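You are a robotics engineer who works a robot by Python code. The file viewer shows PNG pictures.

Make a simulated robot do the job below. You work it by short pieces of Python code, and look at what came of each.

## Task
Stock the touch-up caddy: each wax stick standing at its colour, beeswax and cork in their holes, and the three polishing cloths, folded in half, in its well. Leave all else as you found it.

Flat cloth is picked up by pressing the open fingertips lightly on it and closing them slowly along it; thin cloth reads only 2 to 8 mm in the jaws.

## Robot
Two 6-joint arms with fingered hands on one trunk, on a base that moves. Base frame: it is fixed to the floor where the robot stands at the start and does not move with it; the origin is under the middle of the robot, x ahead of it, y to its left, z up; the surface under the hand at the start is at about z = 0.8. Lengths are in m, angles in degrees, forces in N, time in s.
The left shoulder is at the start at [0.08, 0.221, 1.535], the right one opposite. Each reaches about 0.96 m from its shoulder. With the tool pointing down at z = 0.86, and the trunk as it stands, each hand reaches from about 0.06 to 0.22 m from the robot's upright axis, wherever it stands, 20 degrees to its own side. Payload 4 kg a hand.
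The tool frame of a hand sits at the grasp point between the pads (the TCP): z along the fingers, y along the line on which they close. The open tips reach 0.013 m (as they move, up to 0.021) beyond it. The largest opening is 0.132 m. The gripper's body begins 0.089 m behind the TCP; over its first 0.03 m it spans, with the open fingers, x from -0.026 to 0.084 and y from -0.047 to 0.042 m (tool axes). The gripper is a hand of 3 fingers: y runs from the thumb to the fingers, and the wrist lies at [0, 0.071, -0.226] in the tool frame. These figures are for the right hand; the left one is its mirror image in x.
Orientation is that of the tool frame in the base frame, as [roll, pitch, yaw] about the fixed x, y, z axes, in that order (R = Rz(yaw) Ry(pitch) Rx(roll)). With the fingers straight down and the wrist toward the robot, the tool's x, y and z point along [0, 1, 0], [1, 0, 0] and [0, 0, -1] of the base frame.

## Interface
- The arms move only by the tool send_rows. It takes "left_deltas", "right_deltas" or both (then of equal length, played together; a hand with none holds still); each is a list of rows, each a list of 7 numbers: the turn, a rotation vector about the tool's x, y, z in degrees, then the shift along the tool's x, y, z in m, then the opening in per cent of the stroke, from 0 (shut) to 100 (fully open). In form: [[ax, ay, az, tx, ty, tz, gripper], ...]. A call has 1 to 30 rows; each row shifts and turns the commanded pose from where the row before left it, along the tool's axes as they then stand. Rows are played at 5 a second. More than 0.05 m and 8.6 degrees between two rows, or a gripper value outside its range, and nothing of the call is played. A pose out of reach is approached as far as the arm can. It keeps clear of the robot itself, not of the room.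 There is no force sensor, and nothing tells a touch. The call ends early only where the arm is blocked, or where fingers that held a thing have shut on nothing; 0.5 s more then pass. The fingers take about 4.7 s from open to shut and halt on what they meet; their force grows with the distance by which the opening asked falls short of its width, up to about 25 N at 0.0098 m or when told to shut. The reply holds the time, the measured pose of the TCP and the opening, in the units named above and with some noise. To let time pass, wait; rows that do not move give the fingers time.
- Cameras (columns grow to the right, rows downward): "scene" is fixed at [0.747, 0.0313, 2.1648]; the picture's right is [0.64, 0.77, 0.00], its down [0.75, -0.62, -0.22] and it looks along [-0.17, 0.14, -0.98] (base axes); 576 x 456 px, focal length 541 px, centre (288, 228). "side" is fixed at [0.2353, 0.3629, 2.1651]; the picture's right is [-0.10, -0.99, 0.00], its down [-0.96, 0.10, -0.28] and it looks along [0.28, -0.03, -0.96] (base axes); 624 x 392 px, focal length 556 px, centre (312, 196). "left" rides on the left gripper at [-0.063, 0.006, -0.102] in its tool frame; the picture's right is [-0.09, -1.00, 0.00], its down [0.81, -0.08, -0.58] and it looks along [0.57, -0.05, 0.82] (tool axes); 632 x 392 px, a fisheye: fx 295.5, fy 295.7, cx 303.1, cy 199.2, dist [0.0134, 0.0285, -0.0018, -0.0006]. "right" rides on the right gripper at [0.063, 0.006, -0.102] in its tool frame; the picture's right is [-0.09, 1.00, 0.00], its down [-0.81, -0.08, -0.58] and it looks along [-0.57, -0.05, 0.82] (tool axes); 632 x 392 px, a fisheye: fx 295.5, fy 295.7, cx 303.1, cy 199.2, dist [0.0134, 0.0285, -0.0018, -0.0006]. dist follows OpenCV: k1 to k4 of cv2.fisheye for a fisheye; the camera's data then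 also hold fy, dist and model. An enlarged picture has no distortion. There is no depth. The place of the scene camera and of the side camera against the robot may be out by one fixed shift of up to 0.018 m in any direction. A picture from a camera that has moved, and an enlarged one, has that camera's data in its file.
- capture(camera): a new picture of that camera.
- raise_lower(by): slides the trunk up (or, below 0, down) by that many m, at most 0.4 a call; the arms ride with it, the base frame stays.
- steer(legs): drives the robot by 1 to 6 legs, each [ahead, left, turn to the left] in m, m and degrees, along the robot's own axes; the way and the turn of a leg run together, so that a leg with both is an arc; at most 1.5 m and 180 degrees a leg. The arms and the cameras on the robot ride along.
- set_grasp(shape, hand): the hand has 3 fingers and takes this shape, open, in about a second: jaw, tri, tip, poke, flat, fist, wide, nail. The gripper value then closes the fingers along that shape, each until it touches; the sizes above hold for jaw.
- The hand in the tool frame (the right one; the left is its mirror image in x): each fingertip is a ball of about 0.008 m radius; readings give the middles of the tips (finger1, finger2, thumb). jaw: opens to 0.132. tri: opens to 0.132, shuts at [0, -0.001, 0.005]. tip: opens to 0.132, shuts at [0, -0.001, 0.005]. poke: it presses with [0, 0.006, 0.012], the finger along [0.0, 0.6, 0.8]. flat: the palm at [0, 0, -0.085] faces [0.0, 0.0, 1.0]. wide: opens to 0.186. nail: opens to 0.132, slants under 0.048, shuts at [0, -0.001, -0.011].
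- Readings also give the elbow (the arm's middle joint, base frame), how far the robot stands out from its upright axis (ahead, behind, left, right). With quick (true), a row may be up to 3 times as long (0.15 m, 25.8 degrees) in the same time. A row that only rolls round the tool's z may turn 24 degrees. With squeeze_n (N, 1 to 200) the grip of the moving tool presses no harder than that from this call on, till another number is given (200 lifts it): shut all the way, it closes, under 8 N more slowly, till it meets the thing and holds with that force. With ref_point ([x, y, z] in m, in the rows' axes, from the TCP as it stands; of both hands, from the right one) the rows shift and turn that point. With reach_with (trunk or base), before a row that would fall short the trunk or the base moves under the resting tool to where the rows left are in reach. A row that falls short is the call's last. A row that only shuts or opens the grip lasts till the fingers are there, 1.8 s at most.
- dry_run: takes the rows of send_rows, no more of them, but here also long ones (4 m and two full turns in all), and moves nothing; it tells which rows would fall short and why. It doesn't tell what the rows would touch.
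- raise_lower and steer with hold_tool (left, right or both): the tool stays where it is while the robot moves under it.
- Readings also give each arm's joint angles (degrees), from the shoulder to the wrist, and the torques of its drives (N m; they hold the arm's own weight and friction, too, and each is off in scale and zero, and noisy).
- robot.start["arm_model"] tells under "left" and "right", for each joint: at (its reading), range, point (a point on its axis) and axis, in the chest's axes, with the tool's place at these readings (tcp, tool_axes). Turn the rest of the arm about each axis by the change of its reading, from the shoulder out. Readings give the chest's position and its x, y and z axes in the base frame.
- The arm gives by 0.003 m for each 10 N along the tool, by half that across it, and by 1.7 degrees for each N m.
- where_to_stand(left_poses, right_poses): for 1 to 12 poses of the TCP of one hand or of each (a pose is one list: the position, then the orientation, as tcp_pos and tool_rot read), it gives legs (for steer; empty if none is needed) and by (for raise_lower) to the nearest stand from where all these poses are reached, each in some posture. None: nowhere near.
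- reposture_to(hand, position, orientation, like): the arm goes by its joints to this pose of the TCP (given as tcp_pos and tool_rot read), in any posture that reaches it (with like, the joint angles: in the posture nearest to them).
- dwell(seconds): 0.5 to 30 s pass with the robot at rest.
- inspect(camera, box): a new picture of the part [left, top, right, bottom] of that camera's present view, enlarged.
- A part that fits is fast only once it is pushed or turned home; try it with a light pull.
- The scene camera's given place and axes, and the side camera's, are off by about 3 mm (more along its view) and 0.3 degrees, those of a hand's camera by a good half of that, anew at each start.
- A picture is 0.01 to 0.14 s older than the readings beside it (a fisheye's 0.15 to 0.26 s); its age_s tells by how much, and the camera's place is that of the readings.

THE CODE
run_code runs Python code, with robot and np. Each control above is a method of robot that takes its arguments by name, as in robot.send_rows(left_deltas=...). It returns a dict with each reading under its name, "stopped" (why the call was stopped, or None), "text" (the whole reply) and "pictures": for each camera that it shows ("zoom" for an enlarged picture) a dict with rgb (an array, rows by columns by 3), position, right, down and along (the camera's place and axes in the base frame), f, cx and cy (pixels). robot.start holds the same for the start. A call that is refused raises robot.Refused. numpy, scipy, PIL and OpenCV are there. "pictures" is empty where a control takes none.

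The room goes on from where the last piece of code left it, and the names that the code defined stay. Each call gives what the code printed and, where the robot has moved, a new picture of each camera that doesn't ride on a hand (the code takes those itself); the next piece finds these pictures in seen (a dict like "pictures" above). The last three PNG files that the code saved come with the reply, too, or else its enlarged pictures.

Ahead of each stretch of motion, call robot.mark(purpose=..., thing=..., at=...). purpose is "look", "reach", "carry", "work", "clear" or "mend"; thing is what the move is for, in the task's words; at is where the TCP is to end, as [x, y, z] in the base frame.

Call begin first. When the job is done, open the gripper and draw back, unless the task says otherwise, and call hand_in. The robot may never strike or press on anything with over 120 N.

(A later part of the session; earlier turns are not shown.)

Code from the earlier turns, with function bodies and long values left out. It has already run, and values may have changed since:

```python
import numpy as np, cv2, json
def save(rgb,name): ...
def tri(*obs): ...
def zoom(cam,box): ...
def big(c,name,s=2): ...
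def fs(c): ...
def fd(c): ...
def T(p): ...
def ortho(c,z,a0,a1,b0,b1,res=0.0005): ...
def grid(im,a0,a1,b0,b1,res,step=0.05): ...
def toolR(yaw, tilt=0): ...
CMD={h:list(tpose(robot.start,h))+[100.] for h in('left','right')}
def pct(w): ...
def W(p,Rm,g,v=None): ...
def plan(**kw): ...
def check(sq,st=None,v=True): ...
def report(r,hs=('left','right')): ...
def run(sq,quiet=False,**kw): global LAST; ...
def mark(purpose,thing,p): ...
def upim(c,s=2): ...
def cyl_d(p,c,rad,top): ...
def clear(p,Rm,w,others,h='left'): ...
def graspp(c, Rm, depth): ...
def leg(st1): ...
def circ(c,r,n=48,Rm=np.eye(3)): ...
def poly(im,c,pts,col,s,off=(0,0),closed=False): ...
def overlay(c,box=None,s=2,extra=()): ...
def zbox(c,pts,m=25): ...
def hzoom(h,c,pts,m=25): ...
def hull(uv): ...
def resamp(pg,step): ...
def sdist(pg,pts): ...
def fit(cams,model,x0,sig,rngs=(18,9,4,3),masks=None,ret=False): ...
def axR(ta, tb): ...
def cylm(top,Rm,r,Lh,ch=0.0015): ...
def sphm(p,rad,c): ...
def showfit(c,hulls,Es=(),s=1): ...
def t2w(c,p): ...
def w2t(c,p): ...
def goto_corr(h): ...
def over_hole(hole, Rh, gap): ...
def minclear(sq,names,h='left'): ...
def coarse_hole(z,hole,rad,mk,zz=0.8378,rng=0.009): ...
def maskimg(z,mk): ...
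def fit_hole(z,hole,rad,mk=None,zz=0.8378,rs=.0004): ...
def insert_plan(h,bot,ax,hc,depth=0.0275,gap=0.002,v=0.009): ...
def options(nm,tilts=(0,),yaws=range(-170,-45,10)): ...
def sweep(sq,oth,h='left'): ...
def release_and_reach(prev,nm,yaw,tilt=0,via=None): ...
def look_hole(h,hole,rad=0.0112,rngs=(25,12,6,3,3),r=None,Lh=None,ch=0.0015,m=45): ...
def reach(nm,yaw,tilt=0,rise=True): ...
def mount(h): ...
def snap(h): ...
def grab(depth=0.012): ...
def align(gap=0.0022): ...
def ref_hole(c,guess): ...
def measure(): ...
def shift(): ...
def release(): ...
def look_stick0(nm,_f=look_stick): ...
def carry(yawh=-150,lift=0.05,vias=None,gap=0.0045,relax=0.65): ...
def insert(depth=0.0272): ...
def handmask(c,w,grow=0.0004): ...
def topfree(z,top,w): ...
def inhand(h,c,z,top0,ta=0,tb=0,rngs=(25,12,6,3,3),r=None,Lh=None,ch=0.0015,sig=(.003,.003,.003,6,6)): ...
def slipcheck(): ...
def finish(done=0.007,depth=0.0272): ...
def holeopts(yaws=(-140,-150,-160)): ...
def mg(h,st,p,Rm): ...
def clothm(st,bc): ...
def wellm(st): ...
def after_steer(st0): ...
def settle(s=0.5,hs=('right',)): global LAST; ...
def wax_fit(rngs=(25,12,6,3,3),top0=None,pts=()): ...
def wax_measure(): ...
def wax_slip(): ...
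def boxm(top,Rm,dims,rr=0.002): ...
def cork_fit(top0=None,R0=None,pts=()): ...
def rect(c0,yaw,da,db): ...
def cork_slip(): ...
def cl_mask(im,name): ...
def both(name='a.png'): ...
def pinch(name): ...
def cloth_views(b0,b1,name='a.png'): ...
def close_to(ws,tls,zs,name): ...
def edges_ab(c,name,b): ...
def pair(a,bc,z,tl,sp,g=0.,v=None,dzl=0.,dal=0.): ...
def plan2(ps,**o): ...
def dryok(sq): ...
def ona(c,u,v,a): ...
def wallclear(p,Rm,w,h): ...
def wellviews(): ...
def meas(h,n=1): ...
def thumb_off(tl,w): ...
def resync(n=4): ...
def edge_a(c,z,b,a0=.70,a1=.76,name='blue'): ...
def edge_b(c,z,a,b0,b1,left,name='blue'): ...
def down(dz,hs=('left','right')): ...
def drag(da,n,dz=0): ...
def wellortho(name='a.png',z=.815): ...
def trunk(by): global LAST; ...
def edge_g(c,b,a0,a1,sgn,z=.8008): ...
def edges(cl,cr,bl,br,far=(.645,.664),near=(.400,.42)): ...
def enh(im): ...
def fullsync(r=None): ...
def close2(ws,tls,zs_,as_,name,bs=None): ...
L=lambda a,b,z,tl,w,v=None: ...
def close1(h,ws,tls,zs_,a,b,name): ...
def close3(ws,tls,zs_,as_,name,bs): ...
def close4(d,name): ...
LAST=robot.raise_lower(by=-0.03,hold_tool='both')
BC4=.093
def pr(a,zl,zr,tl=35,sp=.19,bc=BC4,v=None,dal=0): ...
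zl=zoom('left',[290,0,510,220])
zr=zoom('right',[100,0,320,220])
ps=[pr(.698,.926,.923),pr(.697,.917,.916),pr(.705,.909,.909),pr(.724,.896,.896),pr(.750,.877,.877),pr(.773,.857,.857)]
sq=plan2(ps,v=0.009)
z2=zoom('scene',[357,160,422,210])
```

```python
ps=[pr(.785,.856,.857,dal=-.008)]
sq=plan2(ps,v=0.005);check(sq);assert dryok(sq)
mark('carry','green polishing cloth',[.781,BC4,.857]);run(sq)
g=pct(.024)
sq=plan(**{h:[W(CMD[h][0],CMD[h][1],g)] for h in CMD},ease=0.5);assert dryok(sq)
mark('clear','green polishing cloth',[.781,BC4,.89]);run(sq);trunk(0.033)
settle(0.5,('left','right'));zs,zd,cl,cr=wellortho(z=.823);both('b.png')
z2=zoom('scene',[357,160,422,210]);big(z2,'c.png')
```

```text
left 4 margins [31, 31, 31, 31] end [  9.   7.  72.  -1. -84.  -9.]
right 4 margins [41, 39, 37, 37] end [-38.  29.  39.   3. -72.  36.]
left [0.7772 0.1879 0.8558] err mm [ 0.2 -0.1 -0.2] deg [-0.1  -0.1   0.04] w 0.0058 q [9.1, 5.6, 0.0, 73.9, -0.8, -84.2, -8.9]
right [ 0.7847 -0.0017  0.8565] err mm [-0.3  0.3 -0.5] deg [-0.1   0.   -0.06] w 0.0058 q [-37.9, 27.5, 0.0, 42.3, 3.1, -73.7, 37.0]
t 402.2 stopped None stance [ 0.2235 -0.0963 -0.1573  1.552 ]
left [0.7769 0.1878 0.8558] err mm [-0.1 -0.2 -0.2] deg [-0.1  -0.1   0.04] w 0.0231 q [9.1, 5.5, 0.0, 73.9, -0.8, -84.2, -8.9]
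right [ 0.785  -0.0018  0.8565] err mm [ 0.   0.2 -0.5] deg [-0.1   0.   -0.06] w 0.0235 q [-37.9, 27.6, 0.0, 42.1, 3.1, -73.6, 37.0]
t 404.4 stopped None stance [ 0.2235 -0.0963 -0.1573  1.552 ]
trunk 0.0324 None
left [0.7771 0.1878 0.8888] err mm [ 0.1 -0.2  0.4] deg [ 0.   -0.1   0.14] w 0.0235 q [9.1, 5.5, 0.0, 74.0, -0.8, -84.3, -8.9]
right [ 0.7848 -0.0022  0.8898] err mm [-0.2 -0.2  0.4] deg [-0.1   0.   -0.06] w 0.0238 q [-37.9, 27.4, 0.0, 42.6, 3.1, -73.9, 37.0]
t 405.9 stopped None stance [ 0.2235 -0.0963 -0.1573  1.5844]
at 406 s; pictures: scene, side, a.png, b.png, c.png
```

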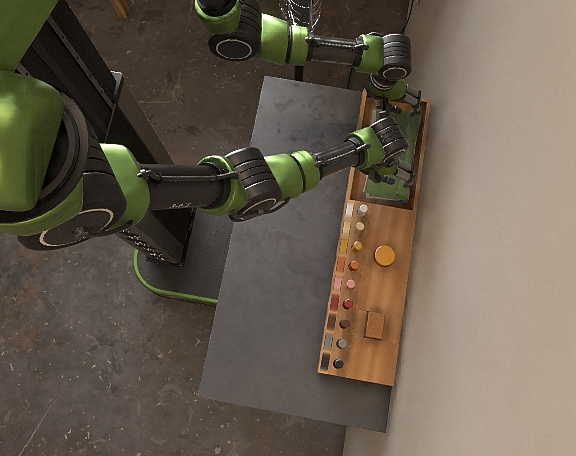

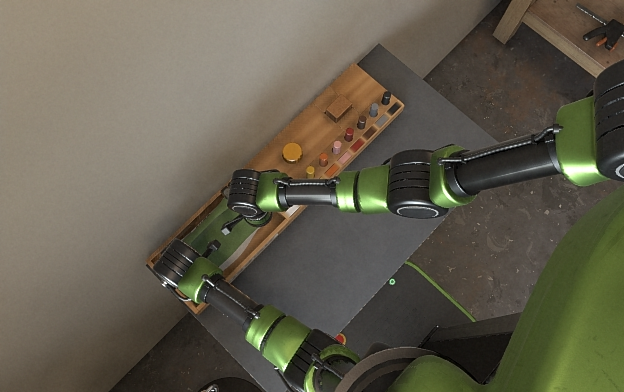

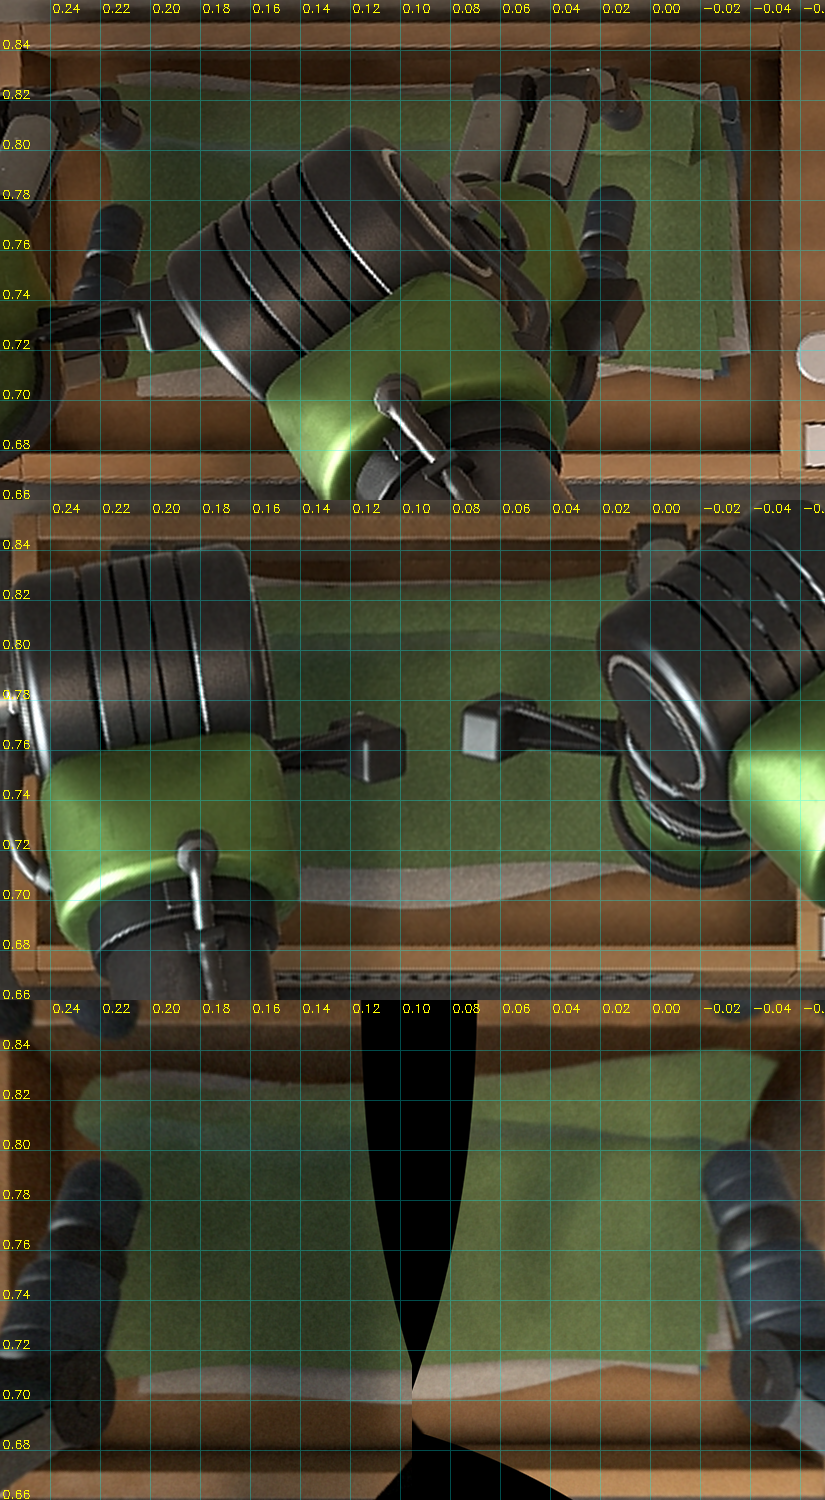

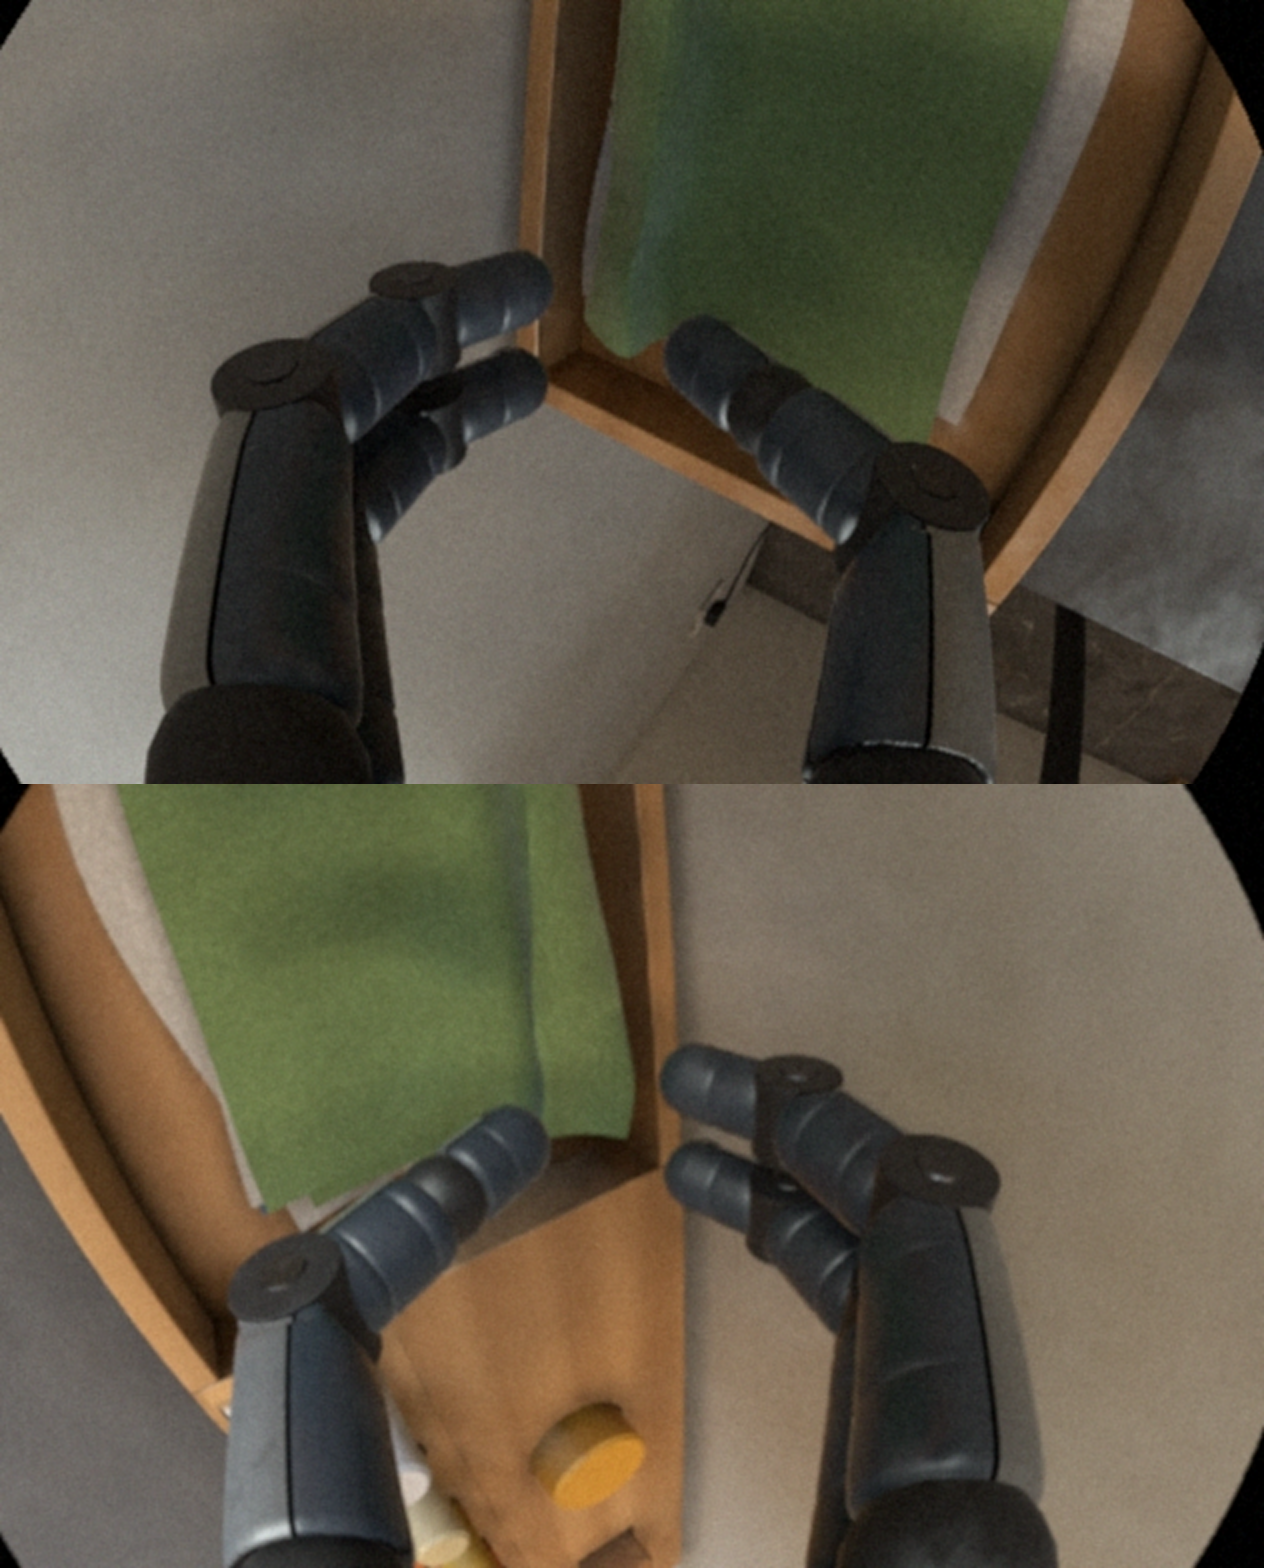

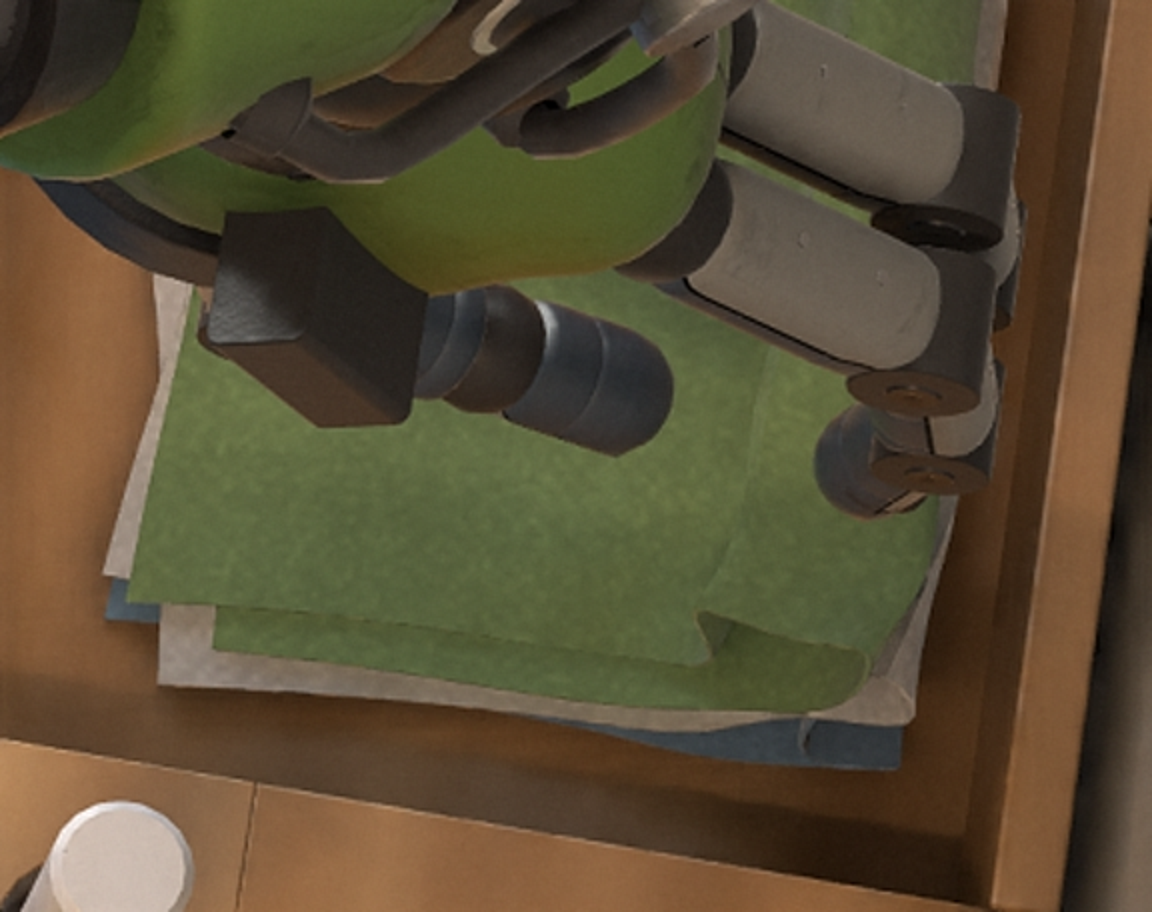

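```python
c2=fs(z2)
for uv in((868,655),(850,645)):
    p_,e=tri((cr,314,176.5),(c2,uv[0]/2,uv[1]/2));print(T(p_),e)
z3=zoom('scene',[375,95,425,135]);big(z3,'a.png')
zl=zoom('left',[270,60,400,200]);zr=zoom('right',[220,70,350,210]);save(np.hstack([zl['rgb'],zr['rgb']]).astype(np.uint8),'b.png')
# near top corner of the loop along the cloth: side camera against hand cameras
for z in(.83,.84,.85):
    o=[ortho(c,z,.78,.845,.02,.16,.0002) for c in (fd(zd),)]+[np.hstack([ortho(cl,z,.78,.845,.09,.16,.0002),ortho(cr,z,.78,.845,.02,.09,.0002)])]
    im=np.vstack([grid(x[:325,:700],.78,.845,.02,.16,.0002,.01) for x in o])
    ims=im if z==.83 else np.hstack([ims,im])
save(ims,'c.png')
```

```text
[ 0.8143 -0.0282  0.8547] [np.float64(7.610212717753476e-05), np.float64(7.610212717734068e-05)]
[ 0.8122 -0.0272  0.8564] [np.float64(0.001021349824260901), np.float64(0.0010213498242612623)]
at 406 s; pictures: a.png, b.png
```

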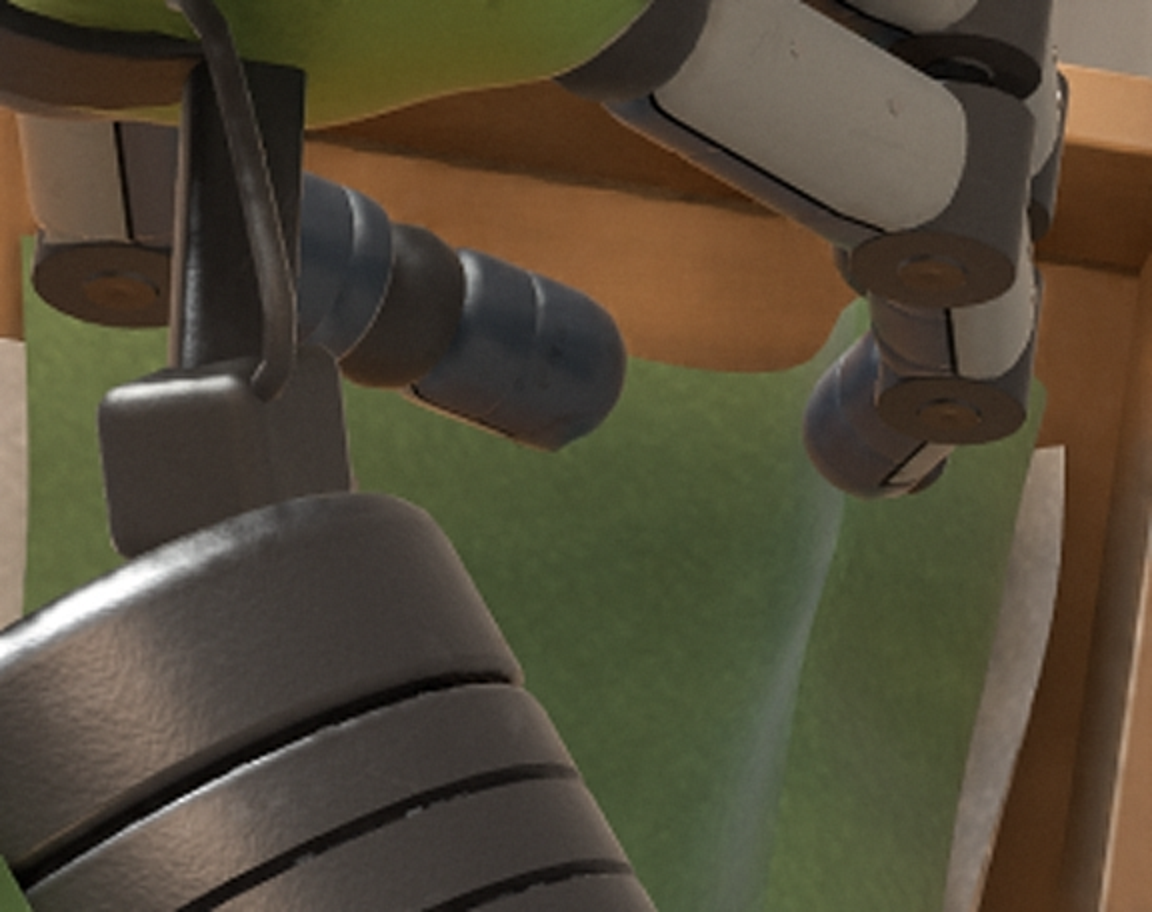

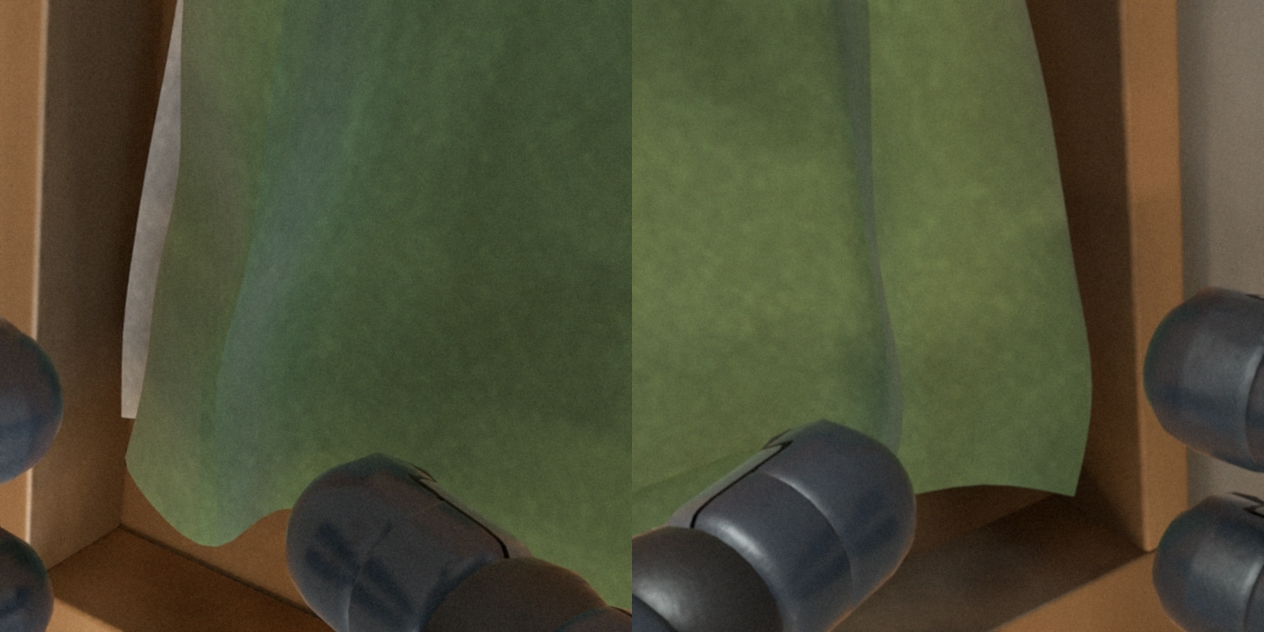

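```python
g=pct(.014);SP=.19
sq=plan2([pair(.768,BC4,.886,35,SP,g=g)],v=0.008,ease=1);assert dryok(sq)
print([wallclear(np.array([a,.19,z]),toolR(0,35),.014,'left') for a,z in((.768,.8385),(.756,.8385),(.81,.844))])
mark('reach','green polishing cloth',[.768,BC4,.84]);run(sq);trunk(-0.041)
report(LAST)
for h in CMD: print(LAST[h+'_fingertips'][2],LAST[h+'_joint torques'])
down(CMD['left'][0][2]-.8405);down(.0015)
```

```text
[(17, 54), (5, 66), (56, 12)]
left [0.7683 0.1883 0.8862] err mm [0.3 0.3 0.2] deg [-0.1  -0.1   0.04] w 0.0153 q [9.3, 4.3, 0.0, 75.1, -0.8, -84.1, -9.1]
right [ 0.7686 -0.0021  0.8864] err mm [ 0.6 -0.1  0.4] deg [-0.1   0.   -0.06] w 0.0143 q [-39.0, 24.6, 0.0, 46.6, 3.1, -75.0, 38.2]
t 407.4 stopped None stance [ 0.2235 -0.0963 -0.1573  1.5844]
trunk -0.0414 None
left [0.7676 0.1882 0.8459] err mm [-0.4  0.2  1.3] deg [-0.1  -0.1   0.04] w 0.0146 q [9.3, 4.2, 0.0, 75.4, -0.8, -84.3, -9.2]
right [ 0.7679 -0.0018  0.8457] err mm [-0.1  0.2  1.1] deg [-0.1   0.   -0.06] w 0.0136 q [-39.1, 24.5, 0.0, 46.8, 3.1, -75.2, 38.3]
t 408.7 stopped None stance [ 0.2235 -0.0963 -0.1573  1.543 ]
[-0.0004, -0.0159, 0.004] [-0.26, 10.43, 0.19, 6.87, 0.06, 0.13, 0.02]
[0.0003, -0.0155, 0.0036] [-0.15, 17.21, 0.65, 6.0, -0.15, 0.07, -0.1]
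left 0.8405 err [-0.7 -0.5  1.1] [-0.0004, -0.0159, 0.004] 0.0146 [0.18, 10.13, 0.23, 6.64, 0.07, 0.11, -0.04]
right 0.8405 err [-0.4 -0.2  1.1] [0.0003, -0.0155, 0.0036] 0.0136 [0.03, 17.38, 0.95, 5.83, -0.07, 0.11, -0.17]
left 0.839 err [-0.1 -0.   0.7] [-0.0004, -0.0159, 0.004] 0.0146 [-0.23, 10.35, 0.5, 6.62, 0.01, 0.11, 0.04]
right 0.839 err [ 0.1 -0.2  0.8] [0.0003, -0.0155, 0.0036] 0.0136 [0.09, 17.04, 1.14, 6.07, -0.2, 0.08, -0.01]
at 410 s; pictures: scene, side
```

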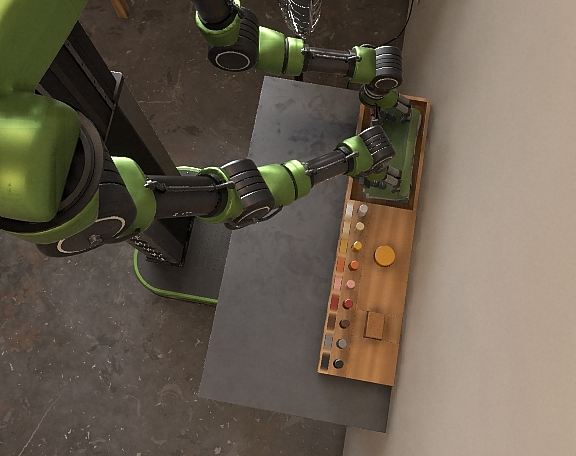

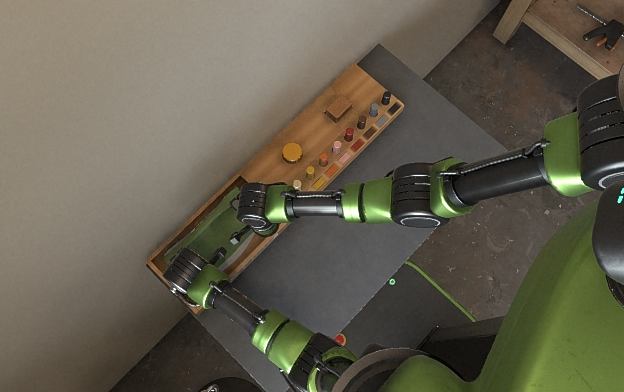

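```python
base={h:LAST[h+'_joint torques'][3] for h in CMD}
for i in range(3):
    down(.002)
    if all(base[h]-LAST[h+'_joint torques'][3]>.7 for h in CMD): break
settle(0.5,());both('a.png')
for z in(.835,.833): print([wallclear(np.array([a,.19,z]),toolR(0,35),.014,'left')[0] for a in(.76,.758,.756)])
```

```text
left 0.837 err [0.1 0.3 0.9] [-0.0004, -0.0159, 0.004] 0.0146 [-0.09, 10.23, 0.27, 7.33, 0.07, 0.04, -0.01]
right 0.837 err [0.1 0.5 0.8] [0.0003, -0.0155, 0.0036] 0.0136 [-0.58, 17.04, 1.11, 6.65, -0.12, 0.09, -0.04]
left 0.835 err [-0.4 -0.4  1.3] [-0.0004, -0.0159, 0.004] 0.0146 [0.86, 10.55, 0.09, 6.41, 0.04, 0.09, -0.07]
right 0.835 err [0.1 0.3 1.1] [0.0003, -0.0155, 0.0036] 0.0136 [-0.43, 17.12, 1.07, 5.62, -0.08, 0.06, -0.1]
left 0.833 err [-0.5 -0.2  1.9] [-0.0004, -0.0159, 0.004] 0.0146 [-0.1, 10.23, 0.29, 6.09, 0.0, 0.09, -0.04]
right 0.833 err [0.1 0.2 1.9] [0.0002, -0.0153, 0.0041] 0.0139 [0.66, 16.86, 0.67, 5.52, -0.21, -0.01, -0.03]
t 412.3 stopped None stance [ 0.2235 -0.0963 -0.1573  1.543 ]
[9, 7, 5]
[8, 6, 5]
at 412 s; pictures: scene, side, a.png
```

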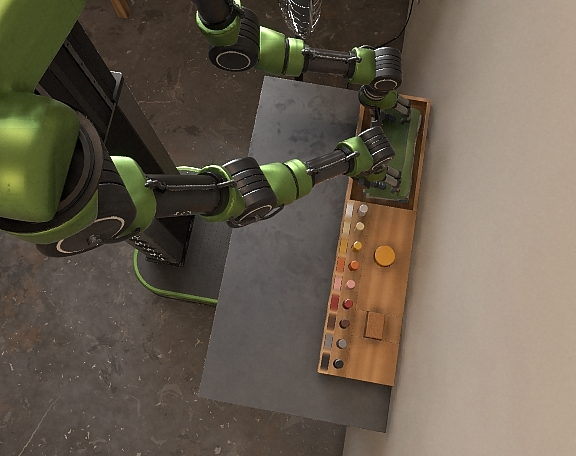

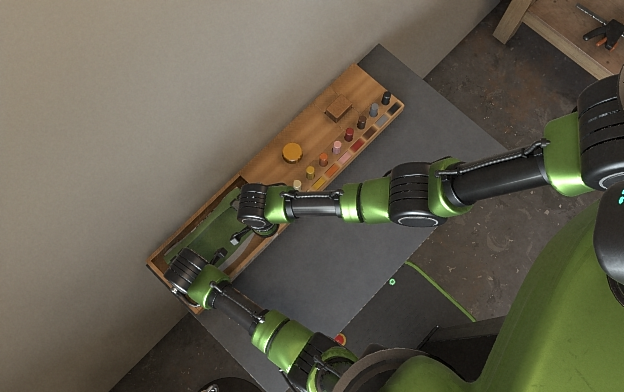

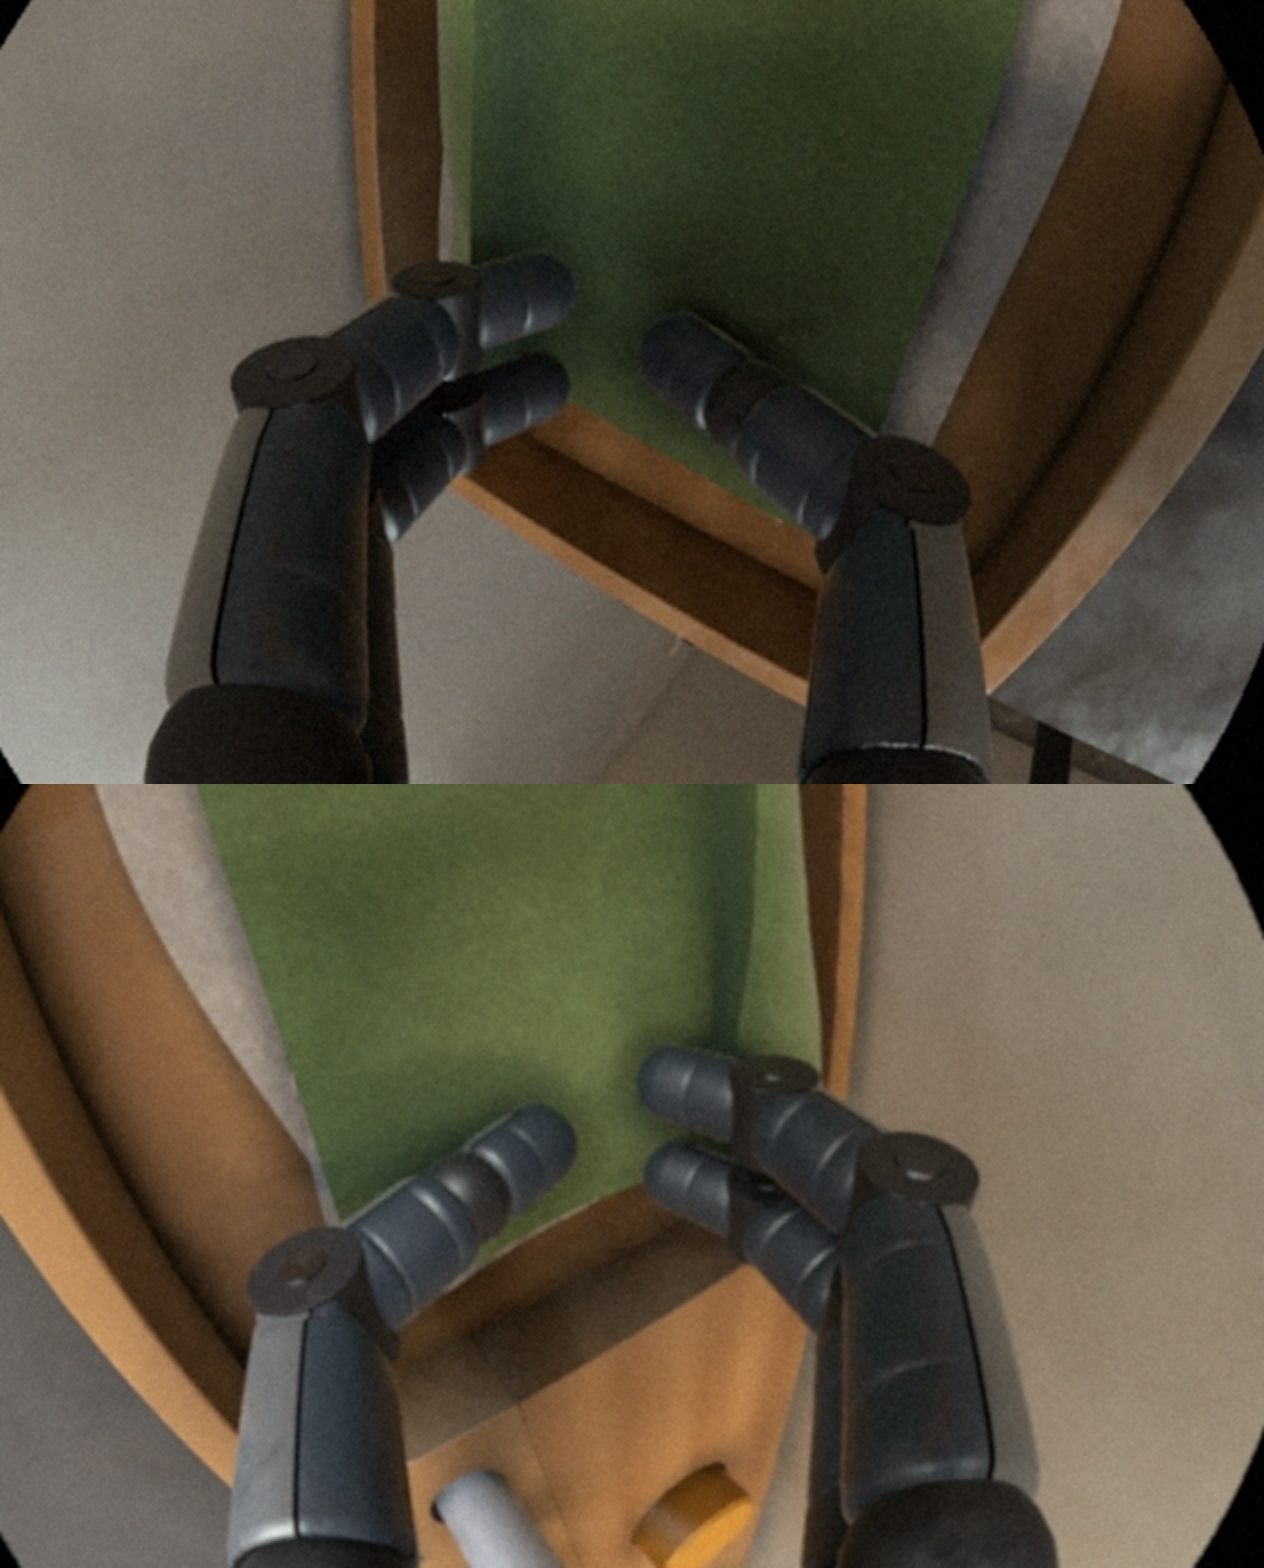

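```python
drag(-.0105,4,dz=-.0005);settle(0.5,())
zs,zd,cl,cr=wellortho(z=.818)
z2=zoom('scene',[357,160,422,210]);big(z2,'c.png')
```

```text
left [0.7578 0.1875 0.8342] err mm [ 0.3 -0.5  1.7] deg [ 0.   -0.1   0.14] w 0.0139 q [9.5, 3.2, 0.0, 74.5, -0.8, -82.4, -9.3]
right [ 0.7586 -0.0015  0.835 ] err mm [1.1 0.5 2.5] deg [-0.1  -0.1  -0.06] w 0.0143 q [-39.8, 24.0, 0.0, 45.6, 3.2, -73.3, 38.8]
t 413.7 stopped None stance [ 0.2235 -0.0963 -0.1573  1.543 ]
[0.0003, -0.0145, 0.0034] [0.55, 7.08, 0.34, 5.7, 0.02, -0.5, -0.03]
[0.0002, -0.0162, 0.0034] [-0.88, 13.94, 0.51, 5.07, 0.05, -0.4, -0.13]
t 414.2 stopped None stance [ 0.2235 -0.0963 -0.1573  1.543 ]
at 414 s; pictures: scene, side, a.png, c.png
```

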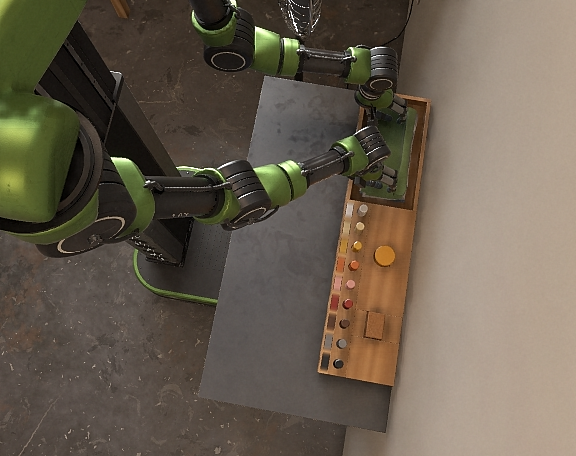

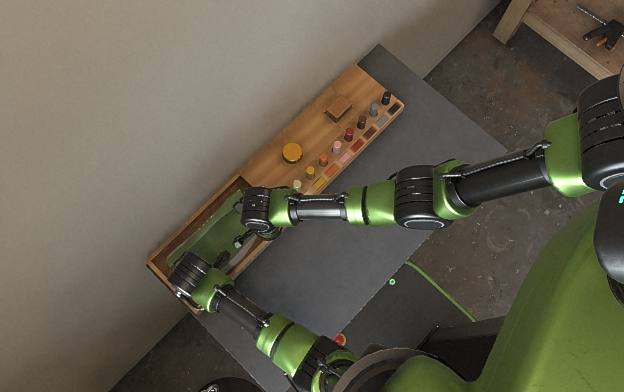

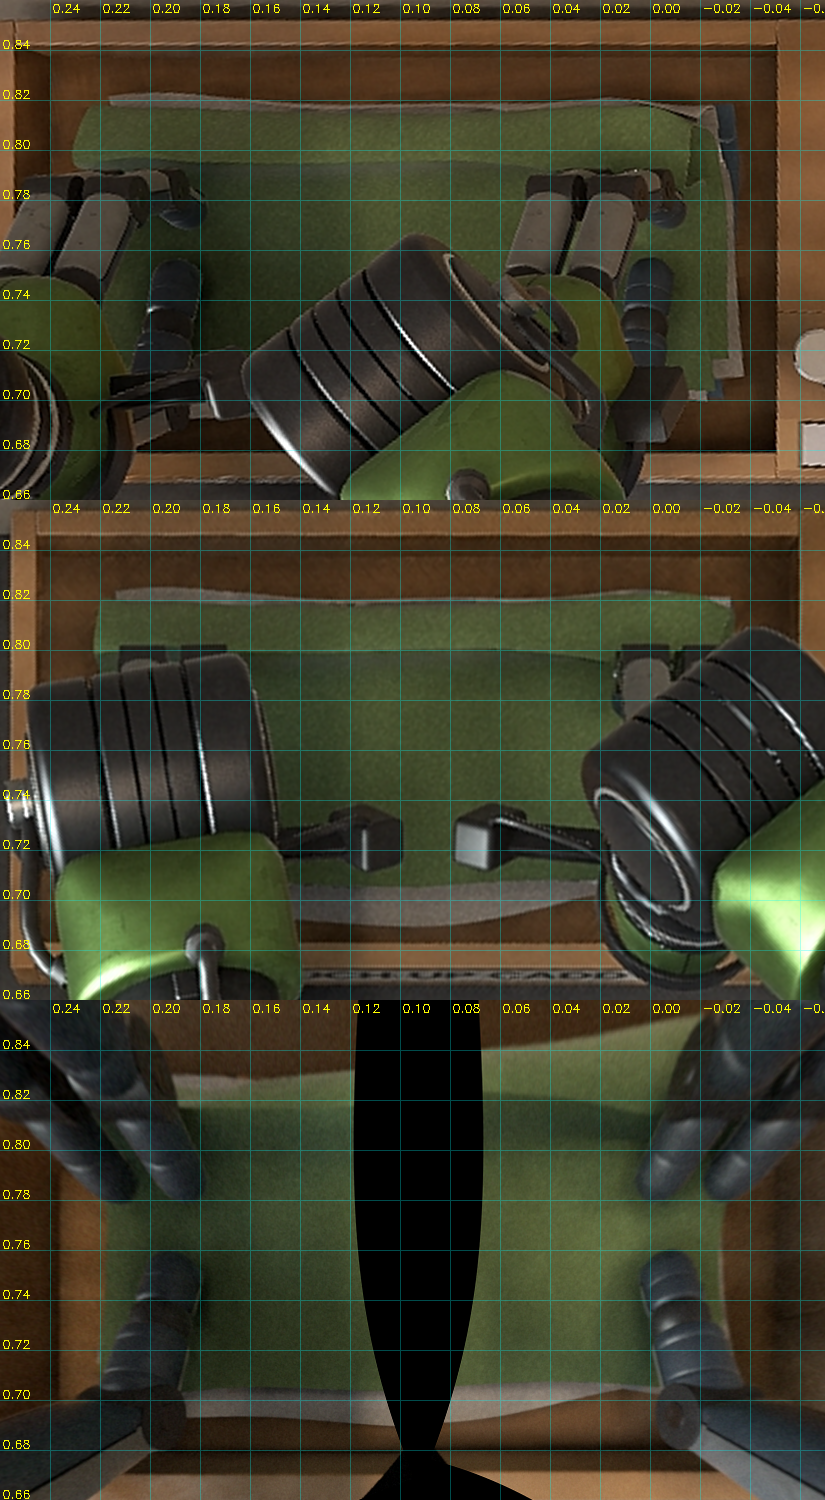

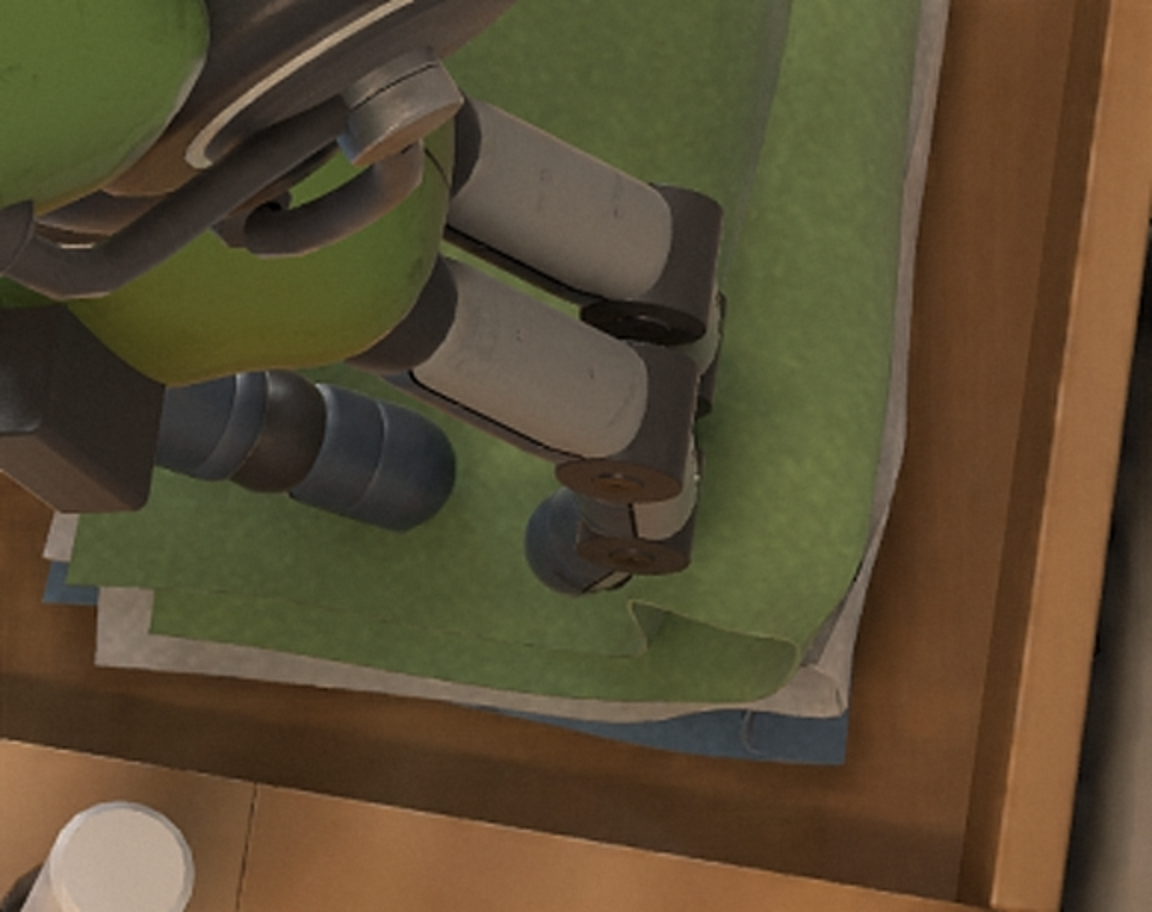

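```python
ps=[pair(.760,BC4,.845,35,SP,g=g,dzl=-.002),pair(.785,BC4,.847,35,SP,g=g,dzl=-.003),pair(.809,BC4,.8405,35,SP,g=g,dzl=-.002)]
sq=plan2(ps,v=0.007);check(sq);assert dryok(sq);print([wallclear(p,R_,.014,'left') for p,R_,g_ in sq['left']])
mark('work','green polishing cloth',[.809,BC4,.84]);r=run(sq);settle(0.5,())
for h in CMD: print(LAST[h+'_fingertips'],LAST[h+'_joint torques'])
zs,zd,cl,cr=wellortho(z=.822);both('b.png')
z2=zoom('scene',[357,160,422,210]);big(z2,'c.png')
```

```text
left 11 margins [33, 32, 31, 31, 32, 32, 32, 33, 34, 34, 35] end [  9.  13.  63.  -1. -80.  -8.]
right 11 margins [41, 41, 40, 41, 40, 38, 35, 31, 26, 18, -99] end [-36.  43.  12.   3. -59.  34.]
[(7, 64), (9, 63), (12, 60), (17, 54), (25, 47), (32, 39), (37, 33), (42, 27), (47, 21), (52, 15), (54, 13)]
left [0.8085 0.1879 0.8396] err mm [-0.5 -0.1  1.1] deg [-0.1  -0.1   0.04] w 0.0143 q [8.4, 11.3, 0.0, 65.3, -0.7, -81.3, -8.2]
right [ 0.8088 -0.0018  0.8413] err mm [-0.2  0.2  0.8] deg [-0.1   0.   -0.06] w 0.0139 q [-36.3, 35.2, 0.0, 27.5, 3.1, -66.7, 35.1]
t 417.1 stopped None stance [ 0.2235 -0.0963 -0.1573  1.543 ]
t 417.6 stopped None stance [ 0.2235 -0.0963 -0.1573  1.5429]
[[-0.0129, 0.0143, 0.0051], [0.0129, 0.0147, 0.0057], [-0.0003, -0.0156, 0.0041]] [0.43, 12.0, 0.13, 7.04, 0.07, 0.01, -0.05]
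[[0.0118, 0.0159, 0.0058], [-0.0121, 0.0156, 0.005], [0.0002, -0.0162, 0.0034]] [-0.08, 19.24, 1.1, 5.74, -0.13, -0.03, -0.03]
at 418 s; pictures: scene, side, a.png, b.png, c.png
```

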